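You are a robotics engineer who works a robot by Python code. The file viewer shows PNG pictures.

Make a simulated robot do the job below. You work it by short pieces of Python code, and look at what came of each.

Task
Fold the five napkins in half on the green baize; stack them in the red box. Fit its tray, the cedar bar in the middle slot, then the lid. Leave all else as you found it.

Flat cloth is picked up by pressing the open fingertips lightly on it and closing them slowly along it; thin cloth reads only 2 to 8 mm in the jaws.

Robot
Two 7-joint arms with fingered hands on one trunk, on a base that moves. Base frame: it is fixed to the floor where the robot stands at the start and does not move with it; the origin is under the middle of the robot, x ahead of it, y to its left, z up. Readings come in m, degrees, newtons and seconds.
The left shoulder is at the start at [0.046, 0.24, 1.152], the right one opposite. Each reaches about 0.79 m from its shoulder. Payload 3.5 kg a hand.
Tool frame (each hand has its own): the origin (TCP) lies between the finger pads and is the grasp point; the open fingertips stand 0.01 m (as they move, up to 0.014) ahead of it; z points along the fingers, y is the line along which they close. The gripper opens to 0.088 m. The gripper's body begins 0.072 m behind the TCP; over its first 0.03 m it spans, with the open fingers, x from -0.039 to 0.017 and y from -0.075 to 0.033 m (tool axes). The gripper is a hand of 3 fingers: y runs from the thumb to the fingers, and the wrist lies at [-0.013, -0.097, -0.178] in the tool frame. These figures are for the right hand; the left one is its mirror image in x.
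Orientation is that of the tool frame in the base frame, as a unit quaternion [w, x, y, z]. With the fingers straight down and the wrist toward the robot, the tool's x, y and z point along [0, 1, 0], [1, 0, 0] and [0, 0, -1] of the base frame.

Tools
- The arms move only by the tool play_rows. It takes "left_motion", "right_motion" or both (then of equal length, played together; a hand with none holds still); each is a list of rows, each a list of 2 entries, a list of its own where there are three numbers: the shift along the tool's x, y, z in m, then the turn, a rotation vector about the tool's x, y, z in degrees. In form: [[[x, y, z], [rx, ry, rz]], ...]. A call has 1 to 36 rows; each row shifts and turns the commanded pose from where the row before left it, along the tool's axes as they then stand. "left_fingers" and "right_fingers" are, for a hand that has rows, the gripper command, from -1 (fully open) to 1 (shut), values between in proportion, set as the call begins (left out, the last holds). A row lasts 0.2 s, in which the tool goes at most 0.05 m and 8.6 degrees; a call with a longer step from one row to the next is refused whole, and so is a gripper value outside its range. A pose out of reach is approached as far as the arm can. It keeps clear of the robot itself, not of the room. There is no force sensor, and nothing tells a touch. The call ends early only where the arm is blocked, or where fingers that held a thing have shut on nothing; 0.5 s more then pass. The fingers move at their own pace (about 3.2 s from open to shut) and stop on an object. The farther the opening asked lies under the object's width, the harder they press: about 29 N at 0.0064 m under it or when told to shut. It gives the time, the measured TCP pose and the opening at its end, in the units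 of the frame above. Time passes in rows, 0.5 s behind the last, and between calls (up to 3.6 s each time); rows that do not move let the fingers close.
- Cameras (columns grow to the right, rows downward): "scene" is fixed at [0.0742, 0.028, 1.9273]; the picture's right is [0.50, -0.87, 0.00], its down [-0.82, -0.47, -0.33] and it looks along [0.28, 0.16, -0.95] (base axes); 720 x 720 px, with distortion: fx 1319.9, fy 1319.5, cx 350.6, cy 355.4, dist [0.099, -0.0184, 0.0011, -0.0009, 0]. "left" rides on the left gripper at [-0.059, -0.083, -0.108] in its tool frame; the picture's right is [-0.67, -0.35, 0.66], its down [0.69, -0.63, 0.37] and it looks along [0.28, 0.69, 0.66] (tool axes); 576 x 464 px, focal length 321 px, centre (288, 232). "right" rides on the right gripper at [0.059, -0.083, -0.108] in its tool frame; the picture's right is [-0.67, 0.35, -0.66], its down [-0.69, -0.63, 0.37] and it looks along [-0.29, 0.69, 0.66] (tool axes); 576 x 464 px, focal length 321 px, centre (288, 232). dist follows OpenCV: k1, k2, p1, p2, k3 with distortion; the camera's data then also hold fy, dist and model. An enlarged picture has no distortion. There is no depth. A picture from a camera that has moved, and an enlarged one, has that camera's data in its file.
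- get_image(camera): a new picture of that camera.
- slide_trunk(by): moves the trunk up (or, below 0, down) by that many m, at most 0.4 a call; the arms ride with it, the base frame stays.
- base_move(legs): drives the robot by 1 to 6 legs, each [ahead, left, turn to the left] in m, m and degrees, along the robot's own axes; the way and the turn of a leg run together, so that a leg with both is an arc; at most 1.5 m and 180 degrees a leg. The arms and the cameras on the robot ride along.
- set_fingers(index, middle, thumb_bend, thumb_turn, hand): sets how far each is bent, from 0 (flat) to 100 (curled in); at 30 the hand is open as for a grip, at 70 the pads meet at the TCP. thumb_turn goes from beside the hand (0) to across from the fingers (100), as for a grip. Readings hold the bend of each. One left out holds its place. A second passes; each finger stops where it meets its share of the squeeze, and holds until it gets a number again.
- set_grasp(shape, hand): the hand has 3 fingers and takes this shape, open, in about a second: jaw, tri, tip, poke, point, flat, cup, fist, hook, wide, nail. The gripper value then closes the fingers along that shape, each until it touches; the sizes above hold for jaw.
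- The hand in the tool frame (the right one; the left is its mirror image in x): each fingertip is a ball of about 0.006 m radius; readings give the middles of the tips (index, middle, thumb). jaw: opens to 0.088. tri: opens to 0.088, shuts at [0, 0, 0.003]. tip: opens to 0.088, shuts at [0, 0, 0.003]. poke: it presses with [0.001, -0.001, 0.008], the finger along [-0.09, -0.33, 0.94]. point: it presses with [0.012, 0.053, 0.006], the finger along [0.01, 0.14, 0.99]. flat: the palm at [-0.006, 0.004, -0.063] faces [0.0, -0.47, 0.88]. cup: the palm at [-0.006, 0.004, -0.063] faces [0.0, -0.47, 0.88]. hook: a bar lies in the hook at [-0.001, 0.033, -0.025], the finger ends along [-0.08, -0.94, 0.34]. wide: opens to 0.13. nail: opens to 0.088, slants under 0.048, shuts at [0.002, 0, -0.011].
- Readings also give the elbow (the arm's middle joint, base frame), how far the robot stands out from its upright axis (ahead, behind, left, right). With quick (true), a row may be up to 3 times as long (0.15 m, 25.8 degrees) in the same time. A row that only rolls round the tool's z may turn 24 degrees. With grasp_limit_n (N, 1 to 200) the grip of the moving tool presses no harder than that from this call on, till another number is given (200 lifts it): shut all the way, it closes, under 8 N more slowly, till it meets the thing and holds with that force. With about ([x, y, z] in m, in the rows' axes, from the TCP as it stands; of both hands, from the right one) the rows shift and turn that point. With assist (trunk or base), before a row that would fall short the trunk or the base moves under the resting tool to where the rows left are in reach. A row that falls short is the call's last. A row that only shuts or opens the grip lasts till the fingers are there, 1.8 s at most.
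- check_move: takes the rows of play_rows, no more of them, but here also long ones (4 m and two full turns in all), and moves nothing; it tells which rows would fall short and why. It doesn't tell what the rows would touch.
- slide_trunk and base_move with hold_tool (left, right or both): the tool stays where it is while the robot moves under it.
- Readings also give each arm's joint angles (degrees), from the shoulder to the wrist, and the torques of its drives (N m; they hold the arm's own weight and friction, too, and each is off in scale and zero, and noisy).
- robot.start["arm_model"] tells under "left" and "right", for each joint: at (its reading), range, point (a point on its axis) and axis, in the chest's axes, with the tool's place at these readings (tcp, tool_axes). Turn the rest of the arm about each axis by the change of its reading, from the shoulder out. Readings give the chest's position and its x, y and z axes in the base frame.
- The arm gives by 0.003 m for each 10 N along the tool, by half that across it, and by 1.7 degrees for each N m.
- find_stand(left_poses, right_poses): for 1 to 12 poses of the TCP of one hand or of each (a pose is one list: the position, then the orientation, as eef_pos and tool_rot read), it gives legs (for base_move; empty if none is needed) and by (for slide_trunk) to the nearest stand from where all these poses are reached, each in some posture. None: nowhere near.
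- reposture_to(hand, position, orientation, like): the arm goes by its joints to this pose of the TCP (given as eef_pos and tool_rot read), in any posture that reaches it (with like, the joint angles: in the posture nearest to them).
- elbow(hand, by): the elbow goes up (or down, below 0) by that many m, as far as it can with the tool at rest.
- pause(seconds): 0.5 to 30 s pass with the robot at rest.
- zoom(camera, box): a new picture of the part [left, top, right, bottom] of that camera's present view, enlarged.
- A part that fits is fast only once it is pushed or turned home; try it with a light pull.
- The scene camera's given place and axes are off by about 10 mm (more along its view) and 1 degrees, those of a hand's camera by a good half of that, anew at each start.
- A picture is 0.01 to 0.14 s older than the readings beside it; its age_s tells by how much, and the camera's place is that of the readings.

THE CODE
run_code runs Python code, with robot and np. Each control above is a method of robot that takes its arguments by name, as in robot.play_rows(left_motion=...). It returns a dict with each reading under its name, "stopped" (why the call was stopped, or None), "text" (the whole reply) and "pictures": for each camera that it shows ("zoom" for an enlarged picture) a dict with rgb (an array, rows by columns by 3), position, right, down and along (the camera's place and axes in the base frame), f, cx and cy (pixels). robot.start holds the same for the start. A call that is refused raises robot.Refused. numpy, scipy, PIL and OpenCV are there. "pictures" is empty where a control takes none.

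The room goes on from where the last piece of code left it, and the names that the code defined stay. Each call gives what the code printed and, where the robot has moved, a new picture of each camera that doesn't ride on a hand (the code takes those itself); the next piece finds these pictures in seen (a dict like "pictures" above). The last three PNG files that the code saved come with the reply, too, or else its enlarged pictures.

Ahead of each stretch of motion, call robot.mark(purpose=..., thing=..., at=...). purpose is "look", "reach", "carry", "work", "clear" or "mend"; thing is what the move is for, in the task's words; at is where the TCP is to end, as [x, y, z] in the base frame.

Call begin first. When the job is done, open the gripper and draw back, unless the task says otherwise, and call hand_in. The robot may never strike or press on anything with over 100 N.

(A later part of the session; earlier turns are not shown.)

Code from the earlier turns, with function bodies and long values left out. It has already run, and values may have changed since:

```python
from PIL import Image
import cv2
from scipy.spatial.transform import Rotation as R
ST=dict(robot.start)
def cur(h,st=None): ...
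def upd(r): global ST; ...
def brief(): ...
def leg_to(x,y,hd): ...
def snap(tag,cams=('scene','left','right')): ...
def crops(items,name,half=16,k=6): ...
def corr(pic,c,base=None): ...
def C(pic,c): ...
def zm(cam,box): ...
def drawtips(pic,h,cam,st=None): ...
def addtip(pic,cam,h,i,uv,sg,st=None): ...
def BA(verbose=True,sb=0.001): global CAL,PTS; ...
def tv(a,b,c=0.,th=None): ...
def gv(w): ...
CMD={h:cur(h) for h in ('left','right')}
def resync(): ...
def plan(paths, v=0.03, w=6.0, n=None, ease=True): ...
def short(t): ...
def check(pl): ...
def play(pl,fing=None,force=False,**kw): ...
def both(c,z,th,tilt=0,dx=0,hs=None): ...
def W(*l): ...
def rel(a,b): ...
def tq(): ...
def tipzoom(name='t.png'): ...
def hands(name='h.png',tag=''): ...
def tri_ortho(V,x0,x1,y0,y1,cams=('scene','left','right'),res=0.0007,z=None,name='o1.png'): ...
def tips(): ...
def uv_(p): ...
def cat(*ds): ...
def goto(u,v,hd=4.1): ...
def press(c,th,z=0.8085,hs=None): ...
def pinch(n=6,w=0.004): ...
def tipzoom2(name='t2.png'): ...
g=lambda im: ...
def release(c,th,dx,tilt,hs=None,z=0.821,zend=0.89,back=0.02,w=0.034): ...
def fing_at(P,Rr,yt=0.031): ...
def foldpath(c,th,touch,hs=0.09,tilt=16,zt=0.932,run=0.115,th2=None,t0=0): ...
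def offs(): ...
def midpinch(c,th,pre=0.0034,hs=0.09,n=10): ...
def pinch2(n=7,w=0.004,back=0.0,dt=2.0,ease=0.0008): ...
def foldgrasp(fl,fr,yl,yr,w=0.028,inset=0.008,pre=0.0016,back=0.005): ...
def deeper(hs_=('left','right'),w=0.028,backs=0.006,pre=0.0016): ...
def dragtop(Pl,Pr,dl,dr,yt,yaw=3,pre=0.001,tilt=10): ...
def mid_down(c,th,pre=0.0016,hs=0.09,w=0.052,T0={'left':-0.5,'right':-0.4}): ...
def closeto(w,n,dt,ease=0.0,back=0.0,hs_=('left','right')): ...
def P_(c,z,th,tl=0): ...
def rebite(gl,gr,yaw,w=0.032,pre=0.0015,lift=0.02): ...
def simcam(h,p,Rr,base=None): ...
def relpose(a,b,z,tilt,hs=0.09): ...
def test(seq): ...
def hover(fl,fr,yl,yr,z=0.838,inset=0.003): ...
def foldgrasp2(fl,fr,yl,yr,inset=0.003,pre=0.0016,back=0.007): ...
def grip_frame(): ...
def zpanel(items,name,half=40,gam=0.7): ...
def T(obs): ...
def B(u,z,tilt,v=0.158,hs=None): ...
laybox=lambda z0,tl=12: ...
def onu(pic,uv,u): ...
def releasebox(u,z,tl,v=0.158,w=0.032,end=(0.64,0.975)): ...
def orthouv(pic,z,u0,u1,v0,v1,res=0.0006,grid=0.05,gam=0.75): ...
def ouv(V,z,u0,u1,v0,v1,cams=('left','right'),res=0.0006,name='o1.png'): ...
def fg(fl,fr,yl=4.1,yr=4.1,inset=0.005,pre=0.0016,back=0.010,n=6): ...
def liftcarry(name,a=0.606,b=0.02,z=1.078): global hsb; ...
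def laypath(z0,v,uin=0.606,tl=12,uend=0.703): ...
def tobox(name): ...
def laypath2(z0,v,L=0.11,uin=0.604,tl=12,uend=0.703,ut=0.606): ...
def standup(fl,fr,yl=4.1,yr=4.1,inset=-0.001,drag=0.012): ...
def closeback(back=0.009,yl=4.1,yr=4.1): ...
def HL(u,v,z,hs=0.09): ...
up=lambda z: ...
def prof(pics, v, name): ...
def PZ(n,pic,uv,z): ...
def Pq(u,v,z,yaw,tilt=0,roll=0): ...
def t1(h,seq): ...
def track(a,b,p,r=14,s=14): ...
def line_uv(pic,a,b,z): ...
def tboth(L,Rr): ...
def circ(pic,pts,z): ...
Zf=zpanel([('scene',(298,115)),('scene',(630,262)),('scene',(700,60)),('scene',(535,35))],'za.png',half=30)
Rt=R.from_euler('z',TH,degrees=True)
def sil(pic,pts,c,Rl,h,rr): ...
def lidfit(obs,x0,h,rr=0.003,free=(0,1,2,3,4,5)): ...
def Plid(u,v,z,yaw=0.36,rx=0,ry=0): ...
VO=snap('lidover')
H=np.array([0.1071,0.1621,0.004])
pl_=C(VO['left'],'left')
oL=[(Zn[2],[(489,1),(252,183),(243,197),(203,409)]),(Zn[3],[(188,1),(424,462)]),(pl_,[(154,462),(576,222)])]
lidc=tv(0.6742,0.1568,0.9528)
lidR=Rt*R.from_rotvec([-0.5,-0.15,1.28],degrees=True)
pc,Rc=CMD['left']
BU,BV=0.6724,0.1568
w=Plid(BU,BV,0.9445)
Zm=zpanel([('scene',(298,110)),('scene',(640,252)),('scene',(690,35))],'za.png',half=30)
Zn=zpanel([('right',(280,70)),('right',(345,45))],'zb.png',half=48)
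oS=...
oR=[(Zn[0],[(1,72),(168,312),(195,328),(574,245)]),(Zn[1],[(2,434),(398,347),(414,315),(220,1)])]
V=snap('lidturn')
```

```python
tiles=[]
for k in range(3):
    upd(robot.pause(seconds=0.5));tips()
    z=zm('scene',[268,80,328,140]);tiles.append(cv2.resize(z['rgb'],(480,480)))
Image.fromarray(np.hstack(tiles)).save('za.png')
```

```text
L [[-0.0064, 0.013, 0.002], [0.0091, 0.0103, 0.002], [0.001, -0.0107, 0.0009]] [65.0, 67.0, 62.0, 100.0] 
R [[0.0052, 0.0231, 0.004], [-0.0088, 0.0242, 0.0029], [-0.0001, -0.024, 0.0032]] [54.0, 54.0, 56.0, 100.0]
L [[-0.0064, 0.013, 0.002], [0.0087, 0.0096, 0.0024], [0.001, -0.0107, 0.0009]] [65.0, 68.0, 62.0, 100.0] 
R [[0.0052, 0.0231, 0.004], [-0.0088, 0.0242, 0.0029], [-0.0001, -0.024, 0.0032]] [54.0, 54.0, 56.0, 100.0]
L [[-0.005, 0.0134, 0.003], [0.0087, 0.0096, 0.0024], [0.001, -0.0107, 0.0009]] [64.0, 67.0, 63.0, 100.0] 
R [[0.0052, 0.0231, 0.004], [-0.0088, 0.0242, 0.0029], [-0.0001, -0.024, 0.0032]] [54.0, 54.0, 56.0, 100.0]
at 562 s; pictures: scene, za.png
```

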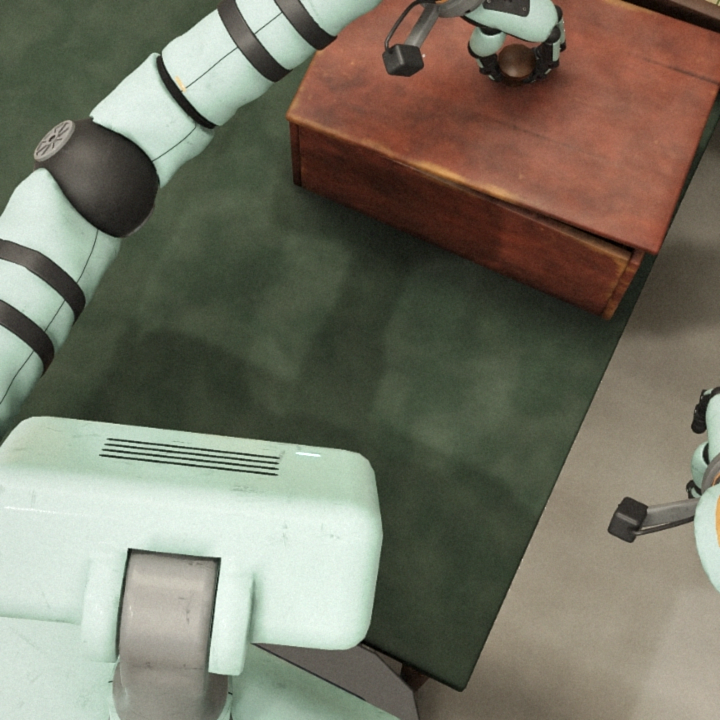

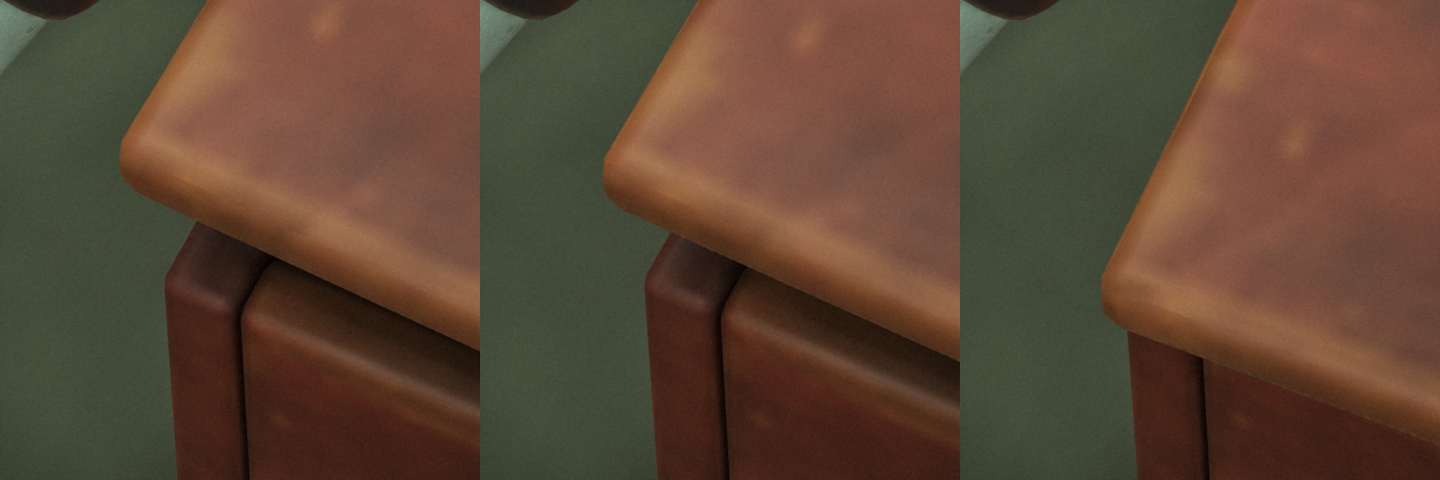

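```python
def watch(n,dt=0.5):
    tiles=[]
    for k in range(n):
        upd(robot.pause(seconds=dt));print(ST['clock'],ST['left_fingertips'],ST['left_bend'],ST['left_opening'])
        z=zm('scene',[268,80,328,140]);tiles.append(cv2.resize(z['rgb'],(480,480)))
    while len(tiles)%3: tiles.append(np.zeros_like(tiles[0]))
    Image.fromarray(np.vstack([np.hstack(tiles[i:i+3]) for i in range(0,len(tiles),3)])).save('za.png')
watch(6)
```

```text
562.1 [[-0.0054, 0.013, 0.0011], [0.0087, 0.0111, 0.0023], [0.0017, -0.011, 0.002]] [65.0, 67.0, 62.0, 100.0] 0.0175
562.6 [[-0.0039, 0.0126, 0.0027], [0.0103, 0.0101, 0.0019], [0.0004, -0.0104, 0.0005]] [65.0, 67.0, 62.0, 100.0] 0.0179
563.1 [[-0.0039, 0.0126, 0.0027], [0.0093, 0.0111, 0.0021], [0.0004, -0.0104, 0.0005]] [65.0, 67.0, 63.0, 100.0] 0.0175
563.6 [[-0.0059, 0.0125, 0.0022], [0.0093, 0.0111, 0.0021], [0.0004, -0.0104, 0.0005]] [65.0, 67.0, 62.0, 100.0] 0.0175
564.1 [[-0.0059, 0.0125, 0.0022], [0.0093, 0.0111, 0.0021], [0.0004, -0.0104, 0.0005]] [65.0, 67.0, 62.0, 100.0] 0.0179
564.6 [[-0.0042, 0.0134, 0.0021], [0.0093, 0.0111, 0.0021], [0.0004, -0.0104, 0.0005]] [64.0, 67.0, 63.0, 100.0] 0.0171
at 565 s; pictures: scene, za.png
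```

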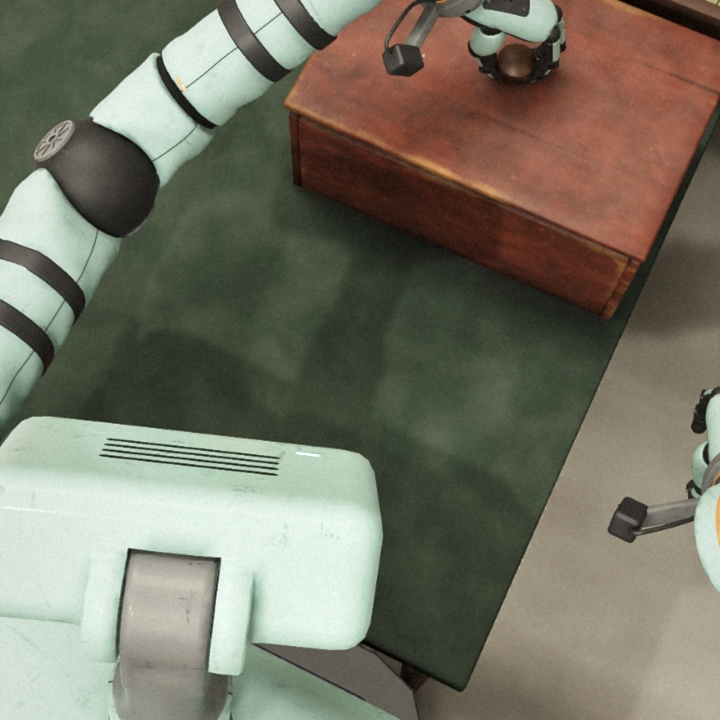

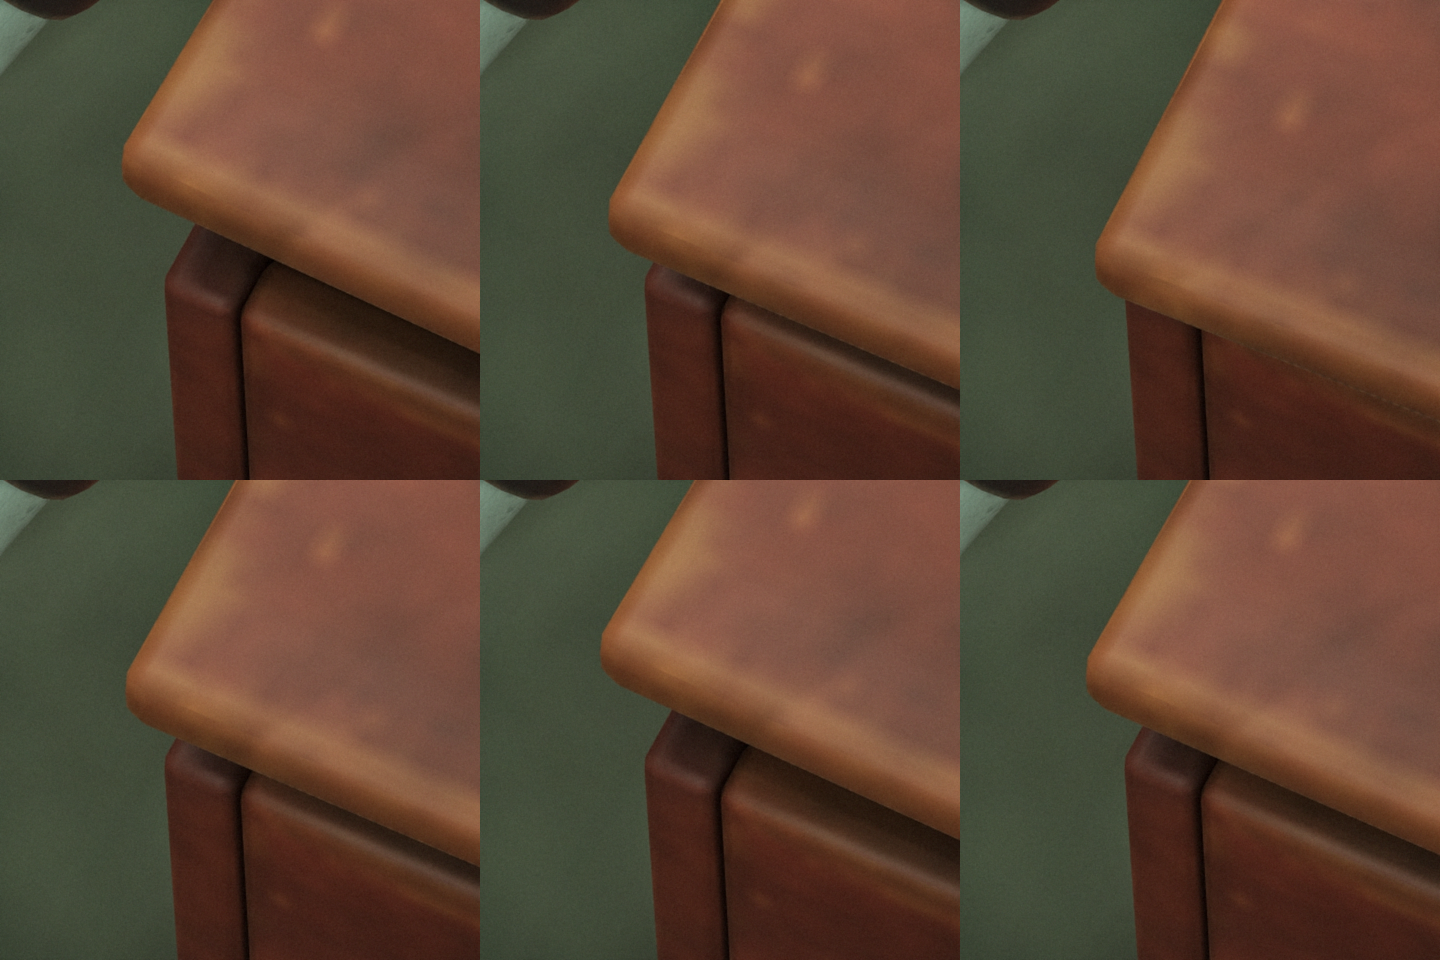

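```python
upd(robot.pause(seconds=6));watch(6)
```

```text
571.2 [[-0.0049, 0.0129, 0.0022], [0.0088, 0.0092, -0.0001], [0.0004, -0.0104, 0.0005]] [65.0, 70.0, 62.0, 100.0] 0.0186
571.7 [[-0.0035, 0.0127, 0.0016], [0.0105, 0.009, 0.0], [0.0004, -0.0104, 0.0005]] [65.0, 70.0, 62.0, 100.0] 0.0182
572.2 [[-0.0035, 0.0127, 0.0016], [0.0105, 0.009, 0.0], [0.0004, -0.0104, 0.0005]] [65.0, 70.0, 63.0, 100.0] 0.0179
572.7 [[-0.0045, 0.0137, 0.002], [0.0105, 0.009, 0.0], [0.0004, -0.0104, 0.0005]] [65.0, 70.0, 62.0, 100.0] 0.0179
573.2 [[-0.0045, 0.0137, 0.002], [0.0105, 0.009, 0.0], [0.0004, -0.0104, 0.0005]] [65.0, 70.0, 63.0, 100.0] 0.0175
573.7 [[-0.0063, 0.0135, 0.0017], [0.0092, 0.0089, 0.0004], [0.0004, -0.0104, 0.0005]] [65.0, 70.0, 63.0, 100.0] 0.0179
at 574 s; pictures: scene, za.png
```

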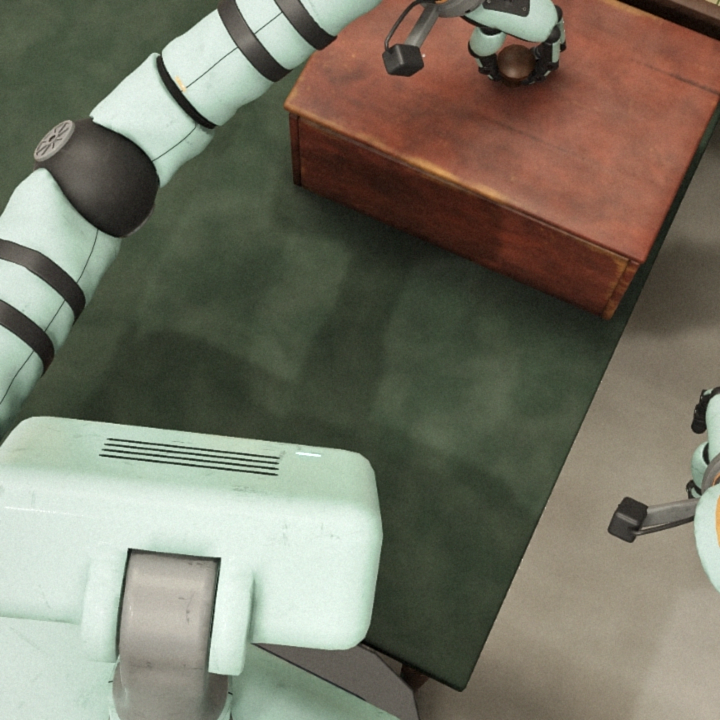

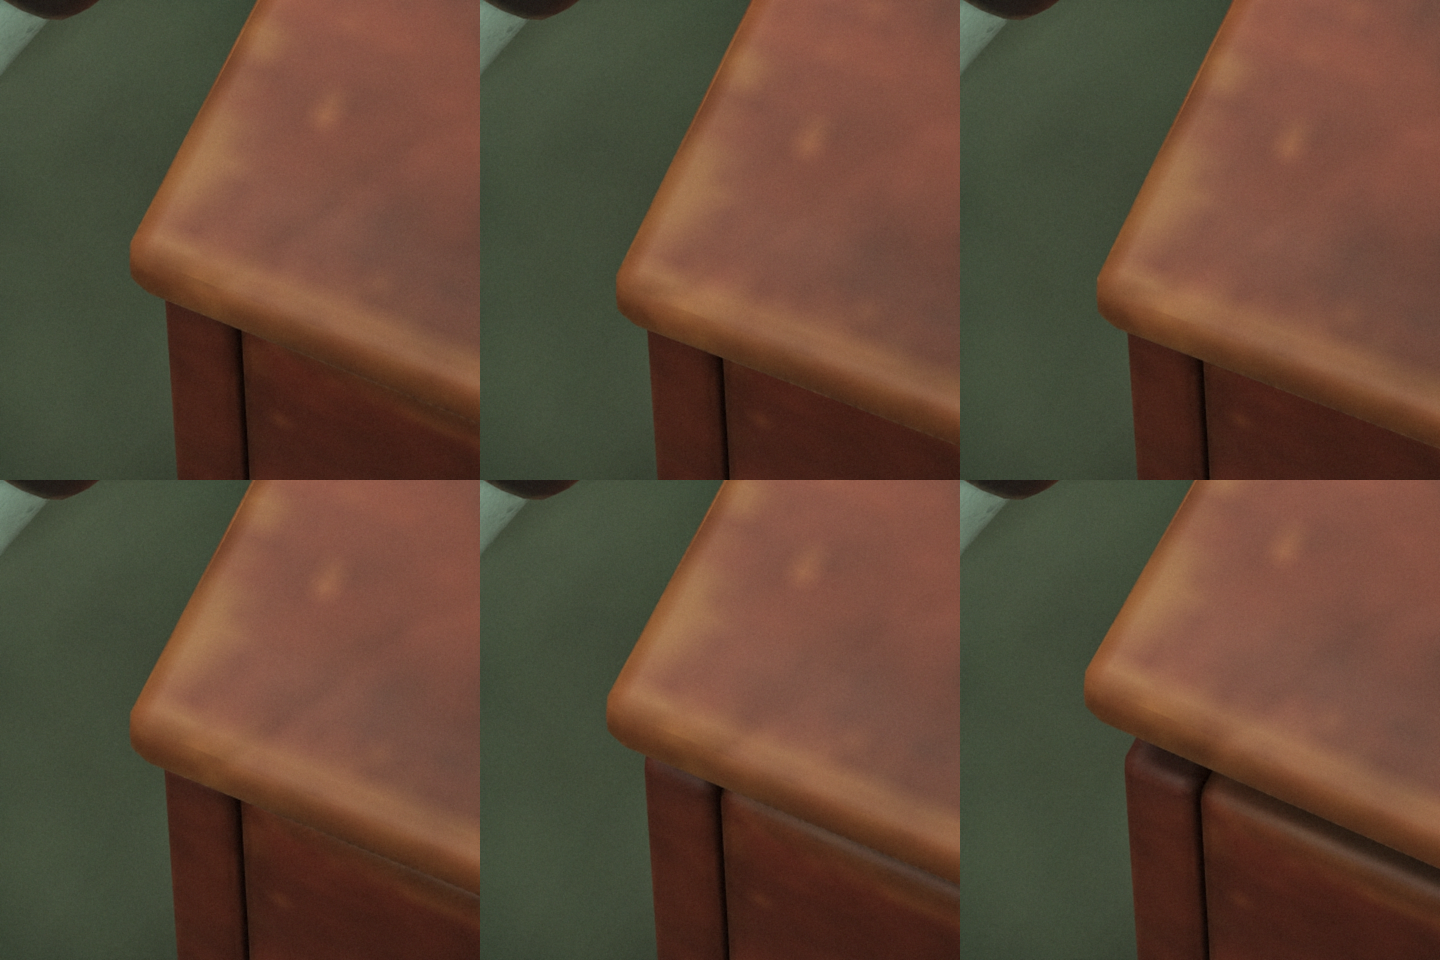

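```python
robot.mark(purpose='carry',thing='lid',at=[float(x) for x in Plid(BU,BV,0.934)[0]])
play({'left':[Plid(BU,BV-0.0003,0.939,0.8)]});print(uv_(cur('left')[0]),ST['left_joint torques']);tips()
Zm=zpanel([('scene',(298,110)),('scene',(640,252)),('scene',(690,35))],'za.png',half=30)
Zn=zpanel([('right',(280,70)),('right',(345,45))],'zb.png',half=48)
```

```text
left at [0.6573 0.2073 0.954 ] err mm [-0.7  1.3  2.8] deg [-0.   0.1  0.2] open 0.0182 rows 1
[0.6704 0.1598] [16.47, 3.32, 3.33, 2.74, 0.17, 0.33, 0.16]
L [[-0.0063, 0.0135, 0.0017], [0.0092, 0.0089, 0.0004], [0.0004, -0.0104, 0.0005]] [65.0, 70.0, 62.0, 100.0] 
R [[0.0052, 0.0231, 0.004], [-0.0088, 0.0242, 0.0029], [-0.0001, -0.024, 0.0032]] [54.0, 54.0, 56.0, 100.0]
at 574 s; pictures: scene, za.png, zb.png
```

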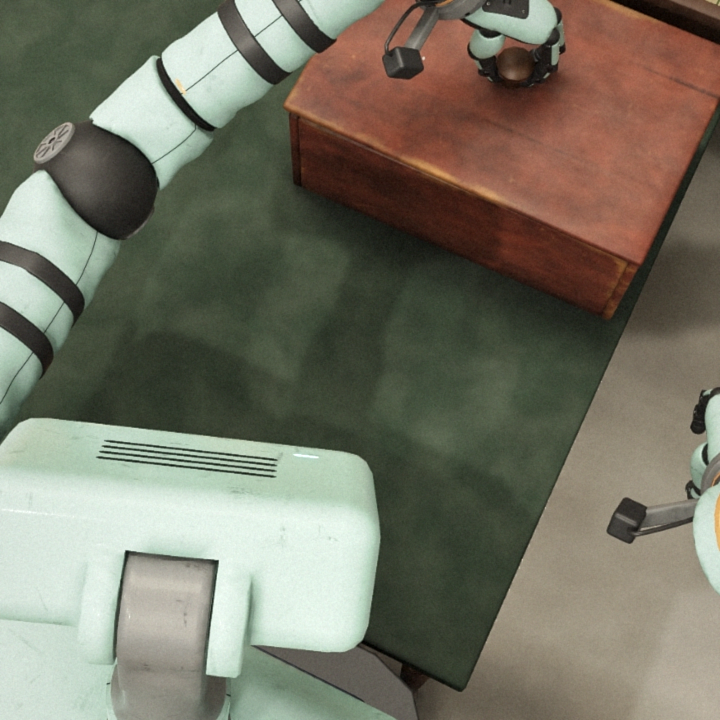

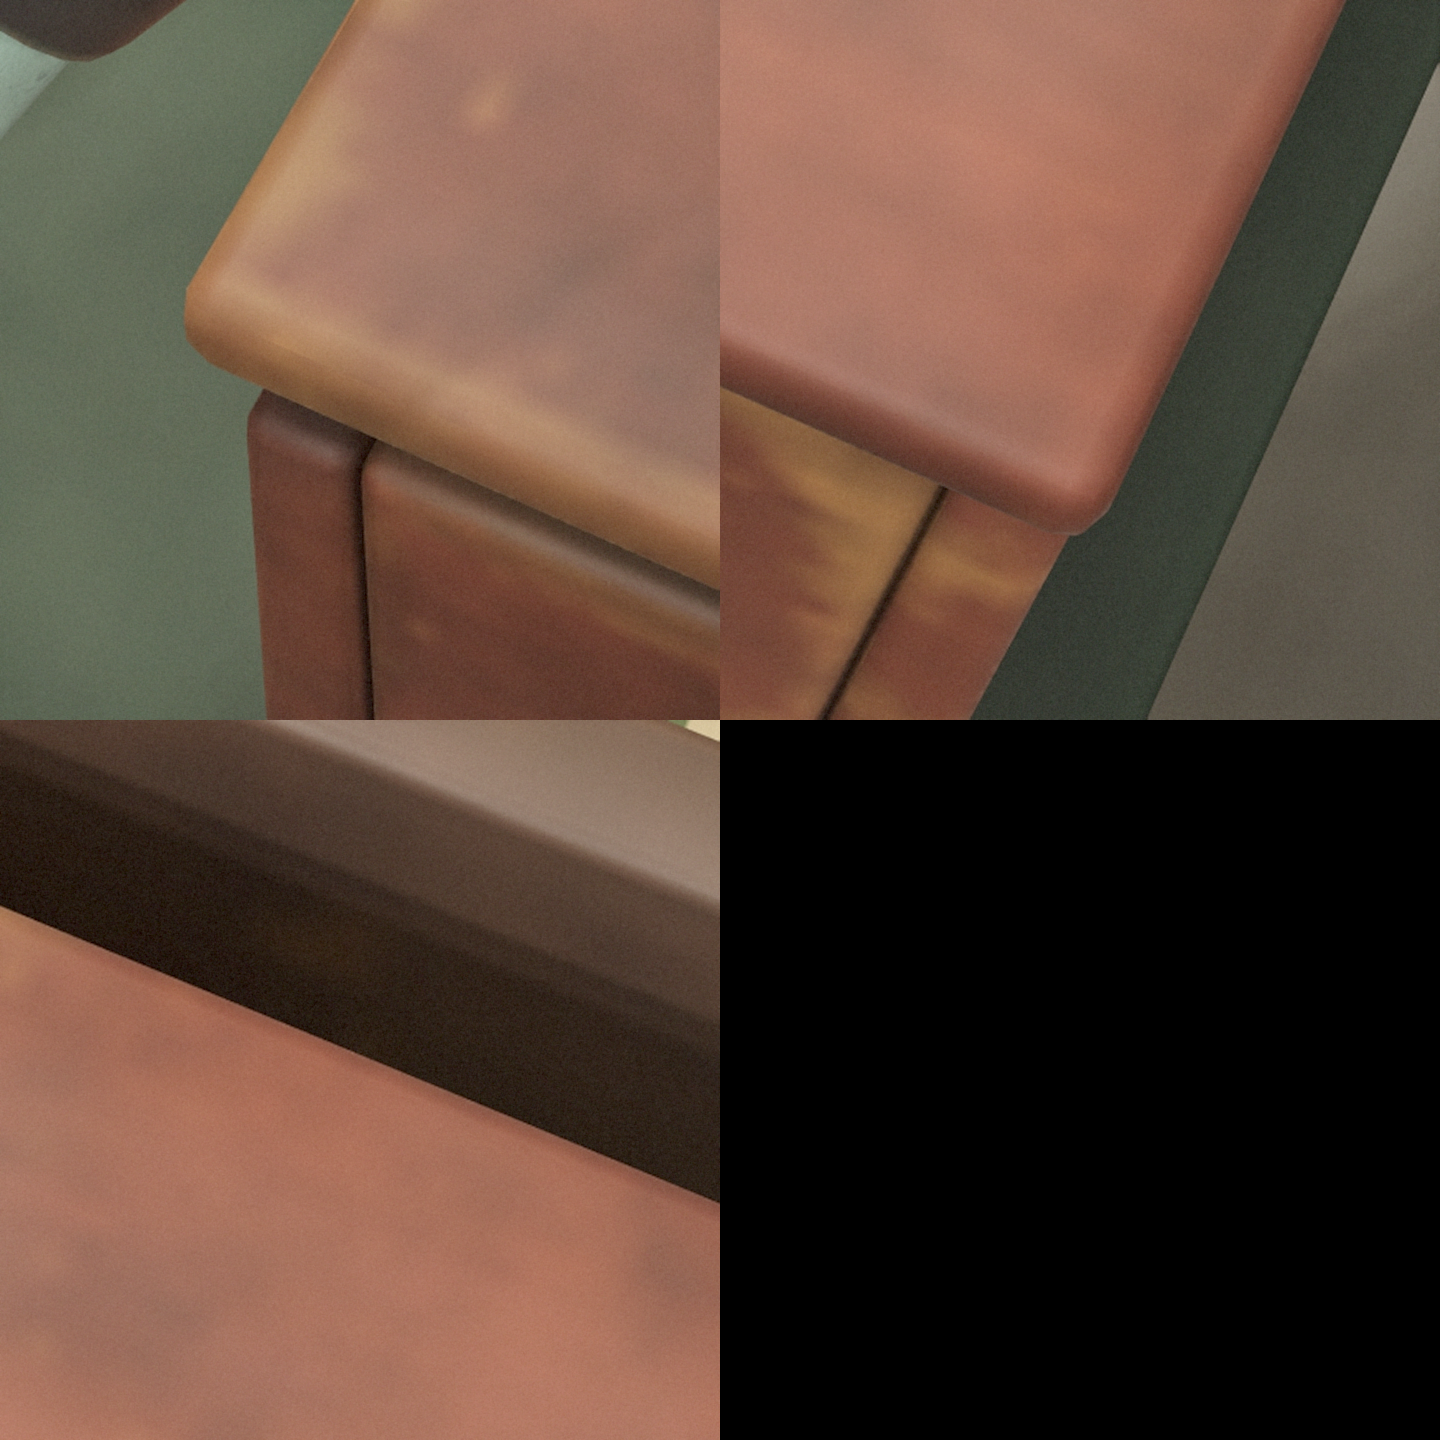

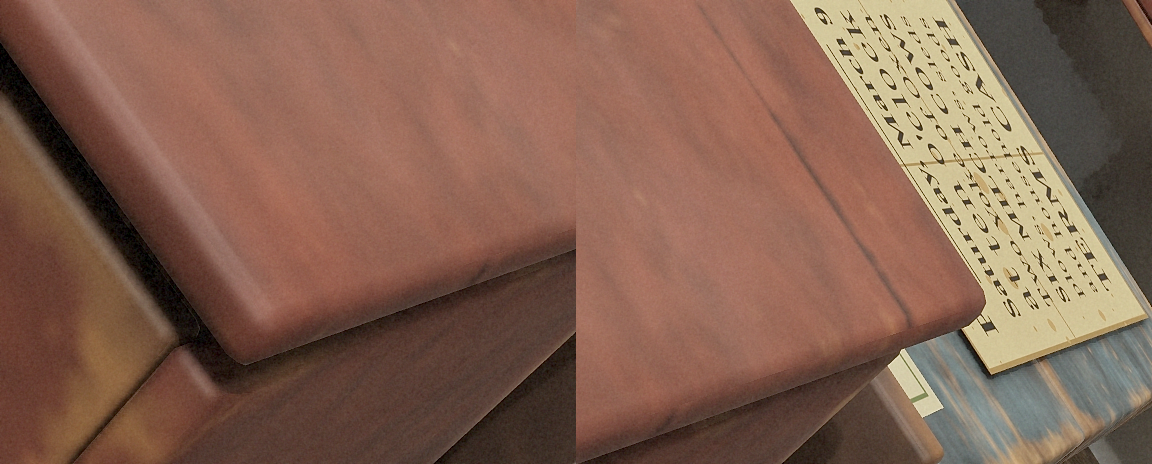

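```python
oS=[(Zm[0],[(356,1),(187,288),(211,362),(718,589)]),(Zm[1],[(2,385),(322,533),(385,515),(624,1)]),(Zm[2],[(2,187),(718,481)])]
oR=[(Zn[0],[(1,47),(228,350),(252,363),(574,250)]),(Zn[1],[(2,458),(394,324),(406,292),(215,1)])]
x4=lidfit(oS+oR,[BU,BV,0.942,0,0,0],H,rr=0.0025)
print('box');
for zz in (0.927,0.929):
  for n,pic,p in [('left out',Zf[0],(440,2)),('left out',Zf[0],(250,352)),('right out',Zf[1],(1372-720,2)),('right out',Zf[1],(1200-720,385)),('far out',Zf[2],(2,790-720)),('far out',Zf[2],(685,1066-720)),
                ('near in',Zf[0],(430,334)),('near in',Zf[1],(1090-720,241))]:
    PZ(n,pic,p,zz)
```

```text
[ 0.6717  0.1565  0.9422 -0.8294 -1.0324 -0.9769] res mm [-0.4 -0.4 -0.3 -0.2 -0.4 -0.1  0.3  0.1 -0.4 -0.3  0.4  0.   0.1 -0.1 -0.7 -0.4 -0.3  0.6]
box
left out [0.6009 0.3159]
left out [0.5698 0.3153]
right out [ 0.6035 -0.003 ]
right out [ 0.5718 -0.0029]
far out [0.7776 0.0617]
far out [0.7778 0.0095]
near in [0.5766 0.3046]
near in [0.5784 0.0078]
left out [0.5999 0.3153]
left out [0.5688 0.3147]
right out [ 0.6025 -0.0029]
right out [ 0.5708 -0.0029]
far out [0.7762 0.0616]
far out [0.7764 0.0095]
near in [0.5756 0.304 ]
near in [0.5774 0.0078]
at 574 s; pictures: none, as the robot has not moved
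```

```python
robot.mark(purpose='work',thing='lid',at=[float(x) for x in Plid(BU,BV,0.934)[0]])
play({'left':[Plid(BU+0.0002,BV-0.0003,0.9403,1.3),Plid(BU+0.0003,BV-0.0003,0.9403,1.9),Plid(BU+0.0003,BV-0.0003,0.940,2.5)]});print(uv_(cur('left')[0]),ST['left_joint torques']);tips()
Zm=zpanel([('scene',(298,110)),('scene',(640,252)),('scene',(690,35))],'za.png',half=30)
Zn=zpanel([('right',(280,70)),('right',(345,45))],'zb.png',half=48)
```

```text
left at [0.6582 0.2075 0.9522] err mm [-0.   1.6  0. ] deg [-0.2  0.2  0.1] open 0.0179 rows 3
[0.6714 0.1599] [20.9, 4.27, 5.34, 3.68, 0.2, 0.67, 0.15]
L [[-0.0048, 0.0131, 0.0027], [0.0092, 0.0089, 0.0004], [-0.0001, -0.0121, 0.0011]] [65.0, 70.0, 62.0, 100.0] 
R [[0.0052, 0.0231, 0.004], [-0.0088, 0.0242, 0.0029], [-0.0001, -0.024, 0.0032]] [54.0, 54.0, 56.0, 100.0]
at 576 s; pictures: scene, za.png, zb.png
```

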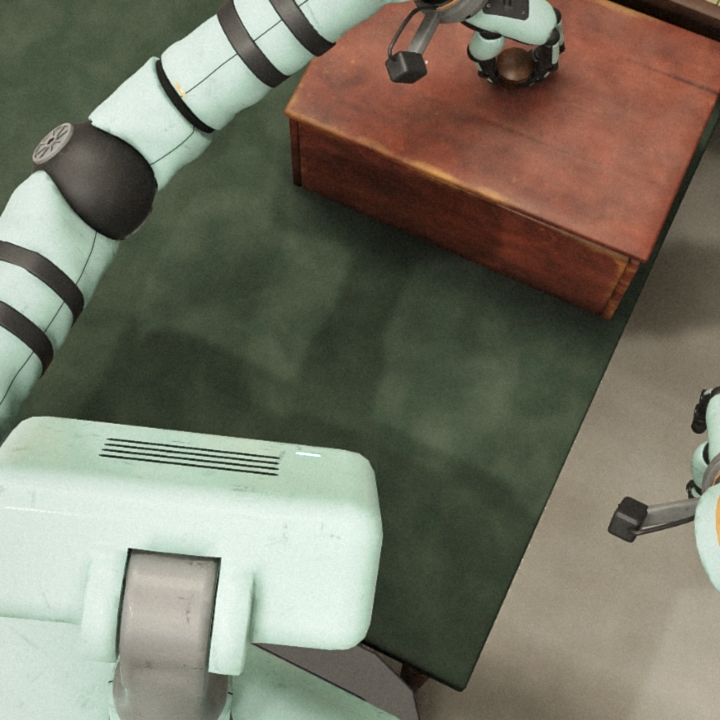

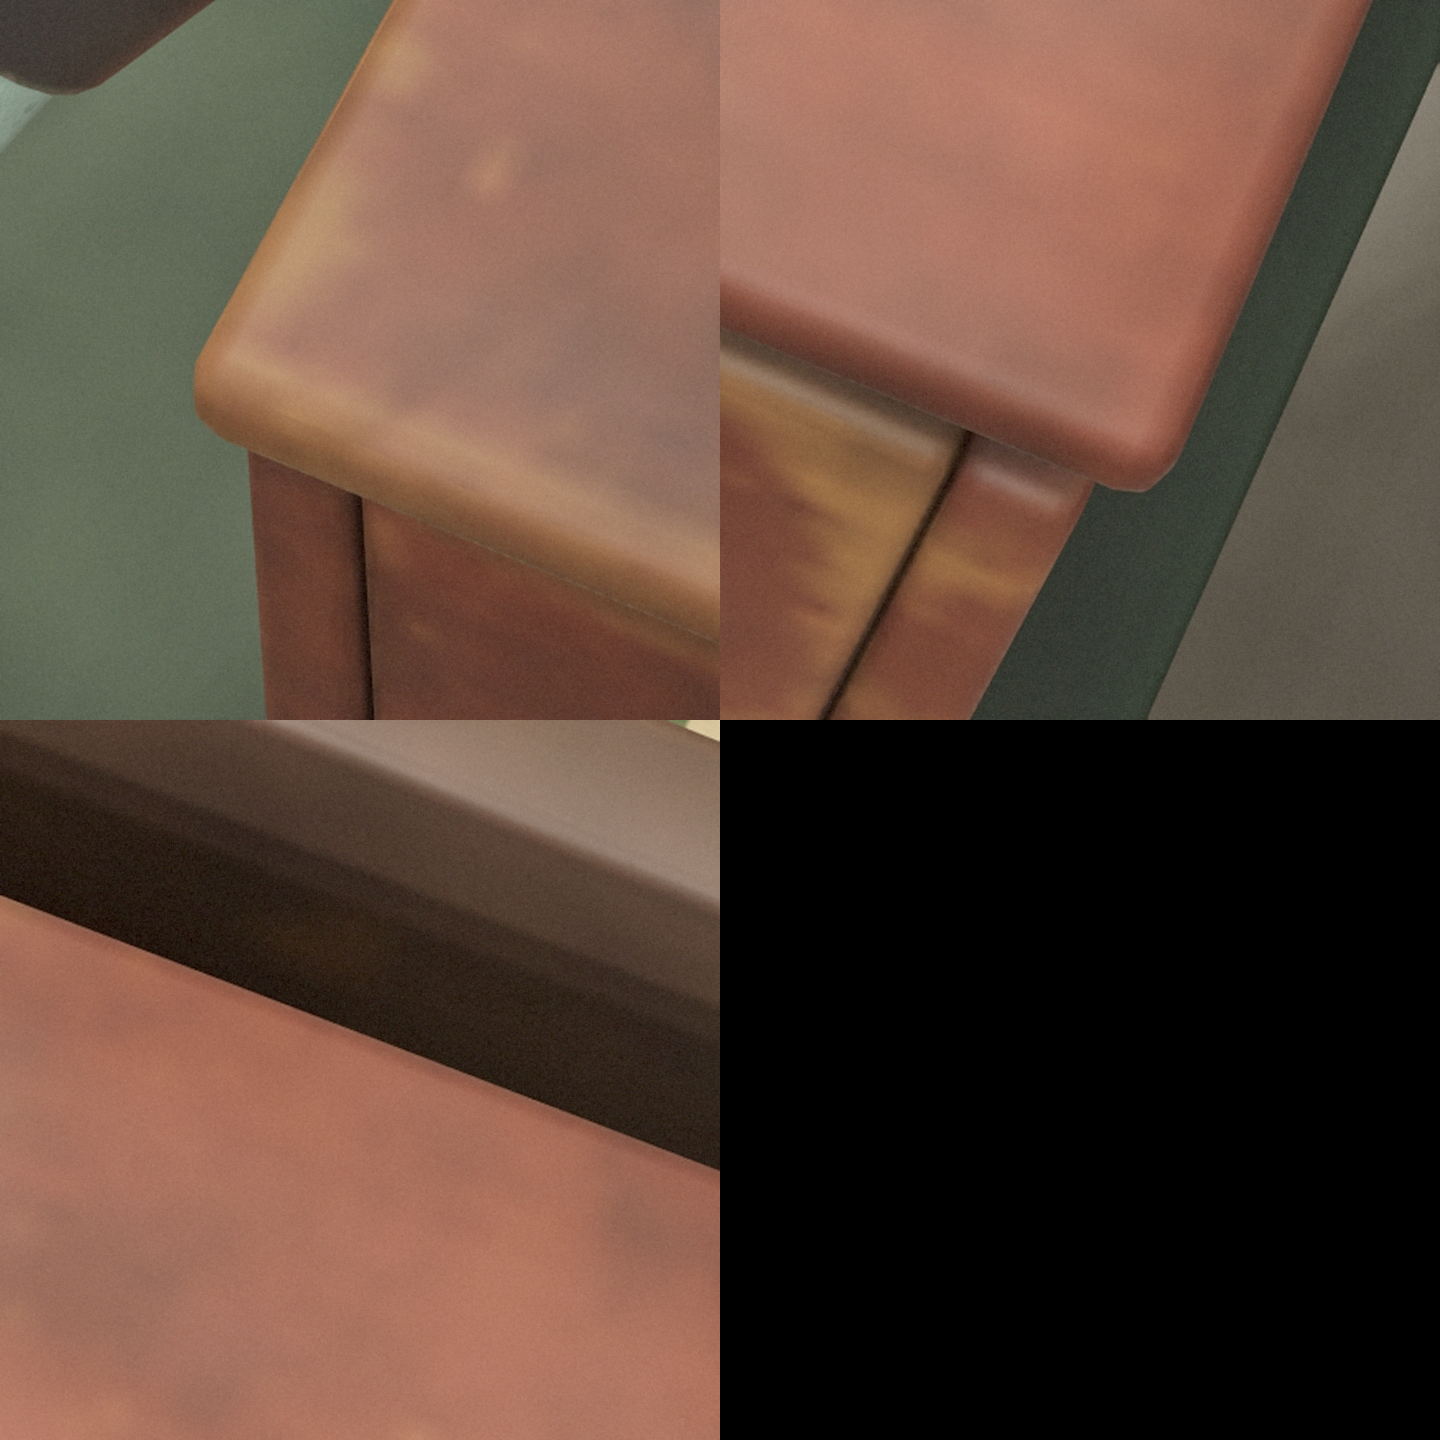

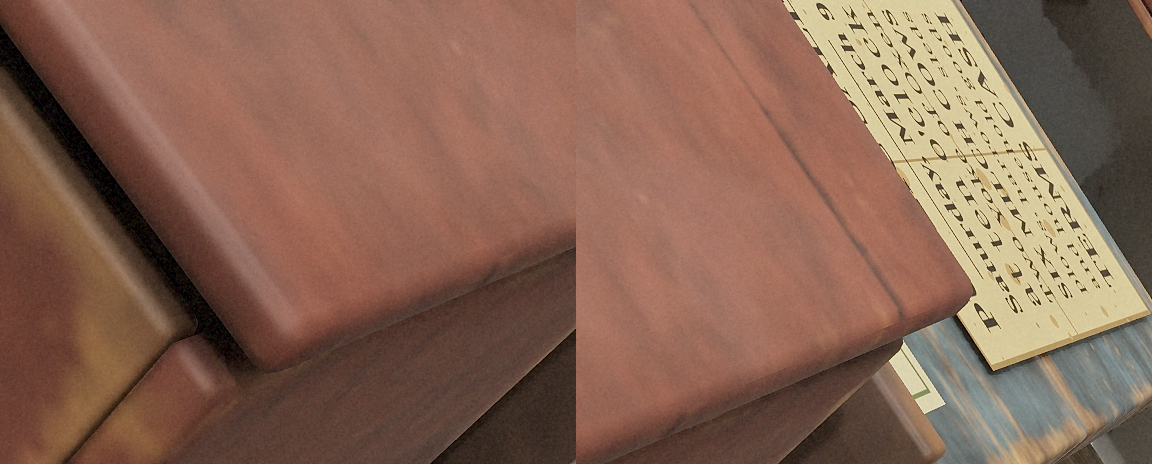

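```python
oS=[(Zm[0],[(393,1),(198,359),(222,438),(718,639)]),(Zm[1],[(2,328),(388,488),(452,468),(649,1)]),(Zm[2],[(2,177),(718,450)])]
oR=[(Zn[0],[(1,22),(252,362),(280,371),(574,248)]),(Zn[1],[(16,462),(388,309),(395,282),(206,1)])]
x5=lidfit(oS+oR,[BU,BV,0.942,0,0,0],H,rr=0.0025)
```

```text
[ 0.6723  0.1568  0.9398 -0.9774 -0.3876  0.6523] res mm [-0.3 -0.4 -0.  -0.3 -0.4 -0.3  0.4  0.1 -0.4 -0.4 -0.   0.6 -0.1 -0.2 -0.9 -0.2 -0.2  0.7]
at 576 s; pictures: none, as the robot has not moved
```

```python
robot.mark(purpose='work',thing='lid',at=[float(x) for x in Plid(BU,BV,0.934)[0]])
play({'left':[Plid(BU+0.0003,BV-0.0003,z,2.3) for z in (0.9375,0.935,0.9325,0.930,0.9285)]});print(uv_(cur('left')[0]),ST['left_joint torques']);tips()
Zm=zpanel([('scene',(298,110)),('scene',(640,252)),('scene',(690,35))],'za.png',half=30)
Zn=zpanel([('right',(280,70)),('right',(345,45))],'zb.png',half=48)
```

```text
left at [0.6564 0.2067 0.9467] err mm [-1.8  0.7  6. ] deg [-0.1  0.2  0.2] open 0.0182 rows 5
[0.6695 0.1592] [12.53, 2.59, 1.59, 0.63, -0.11, -0.41, 0.04]
L [[-0.0048, 0.0131, 0.0027], [0.0092, 0.0089, 0.0004], [0.0003, -0.011, 0.0003]] [65.0, 70.0, 62.0, 100.0] 
R [[0.0052, 0.0231, 0.004], [-0.0088, 0.0242, 0.0029], [-0.0001, -0.024, 0.0032]] [54.0, 54.0, 56.0, 100.0]
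at 577 s; pictures: scene, za.png, zb.png
```

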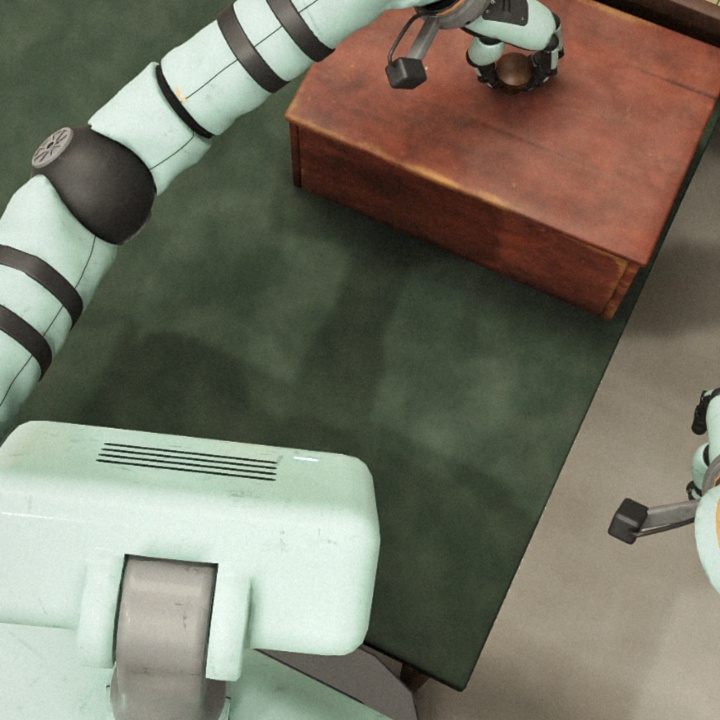

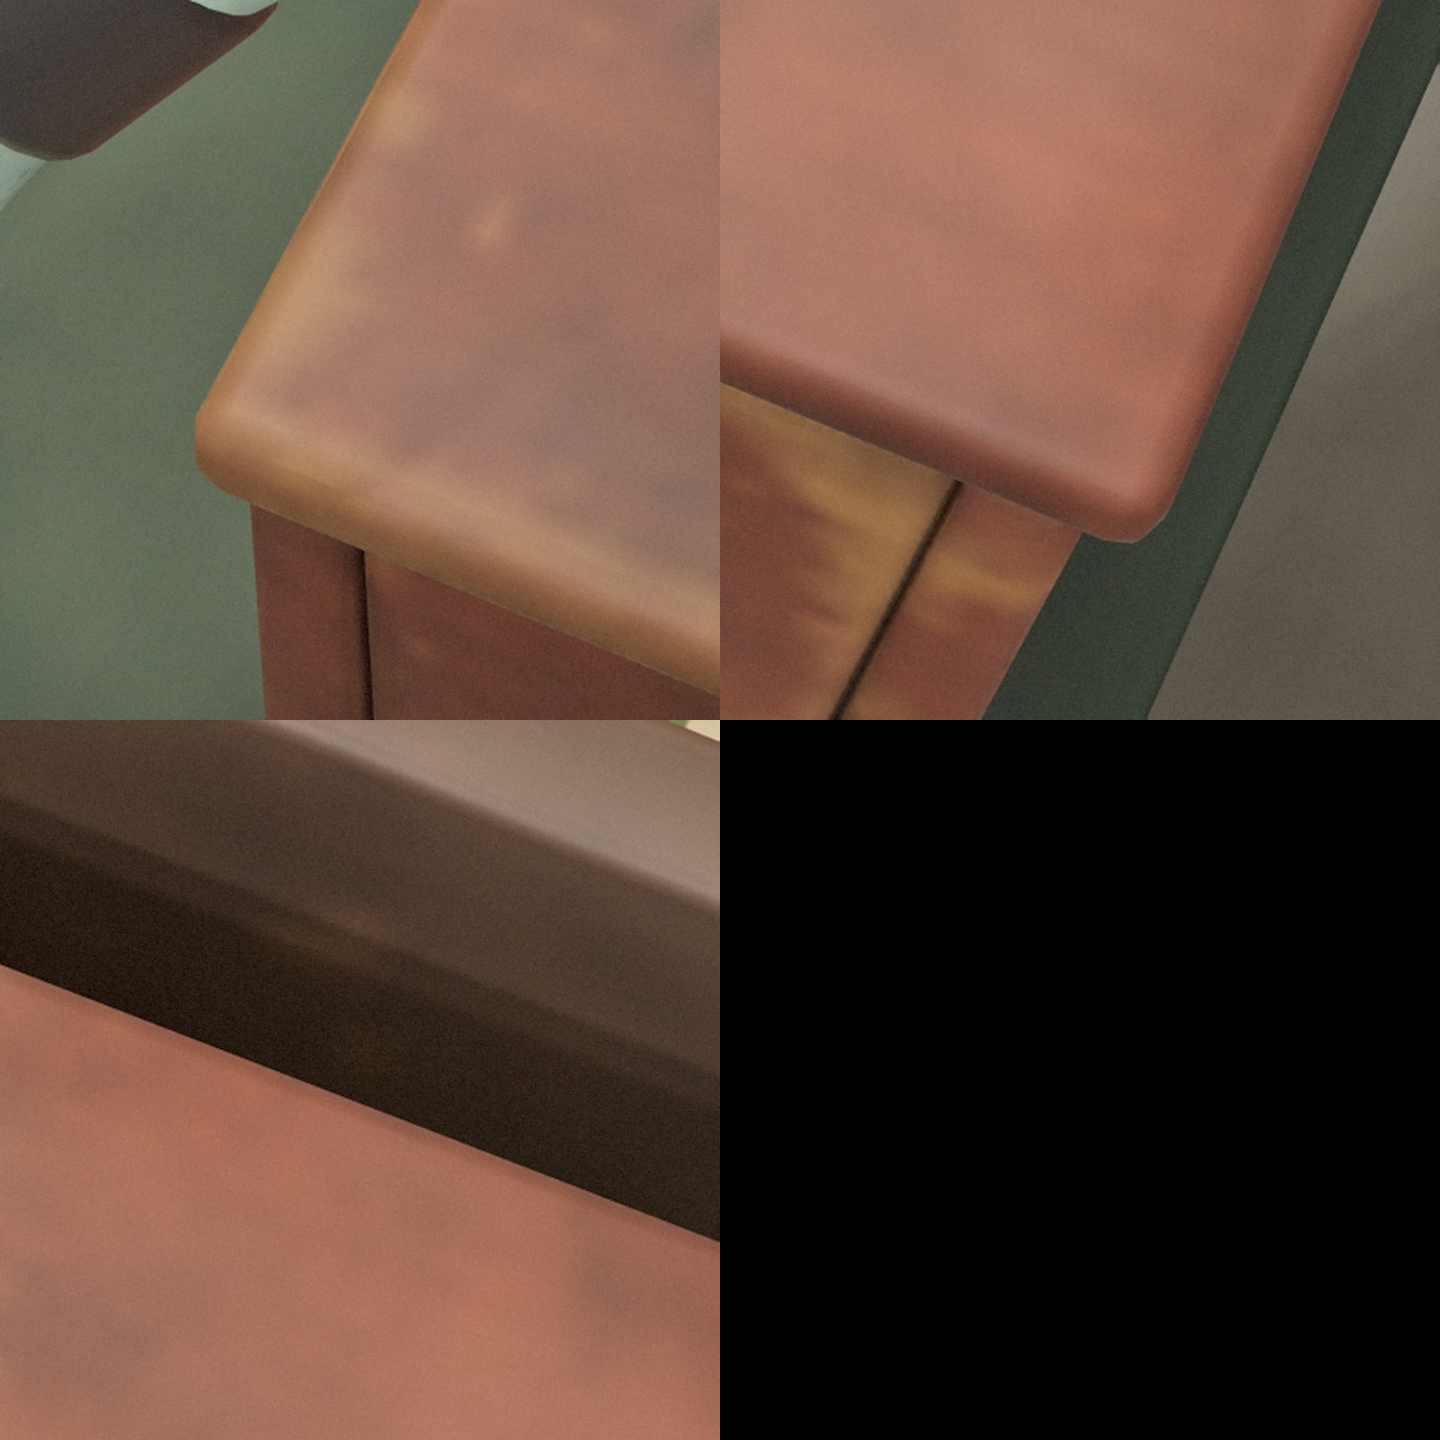

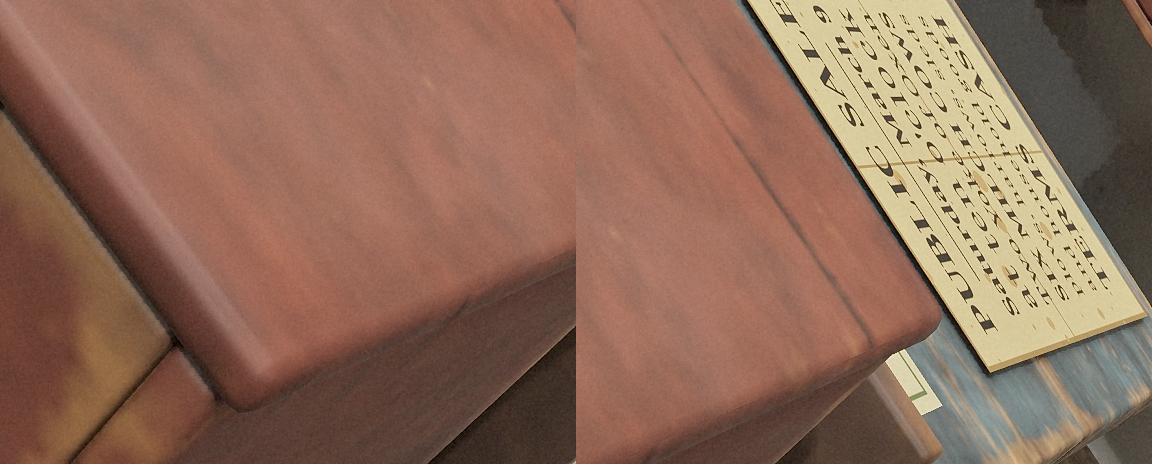

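```python
oS=[(Zm[0],[(420,1),(198,410),(222,491),(718,695)]),(Zm[1],[(2,382),(380,539),(443,520),(661,1)]),(Zm[2],[(2,245),(718,521)])]
oR=[(Zn[0],[(1,100),(220,398),(250,411),(574,262)]),(Zn[1],[(356,337),(360,304),(163,1)])]
x6=lidfit(oS+oR,[BU,BV,0.934,0,0,0.6],H,rr=0.0025)
Zq=zpanel([('right',(262,88)),('right',(222,30)),('right',(335,68)),('right',(300,80))],'zb.png',half=30,gam=0.55)
```

```text
[ 0.6705  0.1562  0.9355 -0.1571 -0.3339  1.0626] res mm [-0.4 -0.4 -0.1 -0.1 -0.5 -0.4  0.1  0.1 -0.5 -0.5  0.1  0.6 -0.3 -0.8  0.  -0.4  0.9]
at 577 s; pictures: zb.png
```

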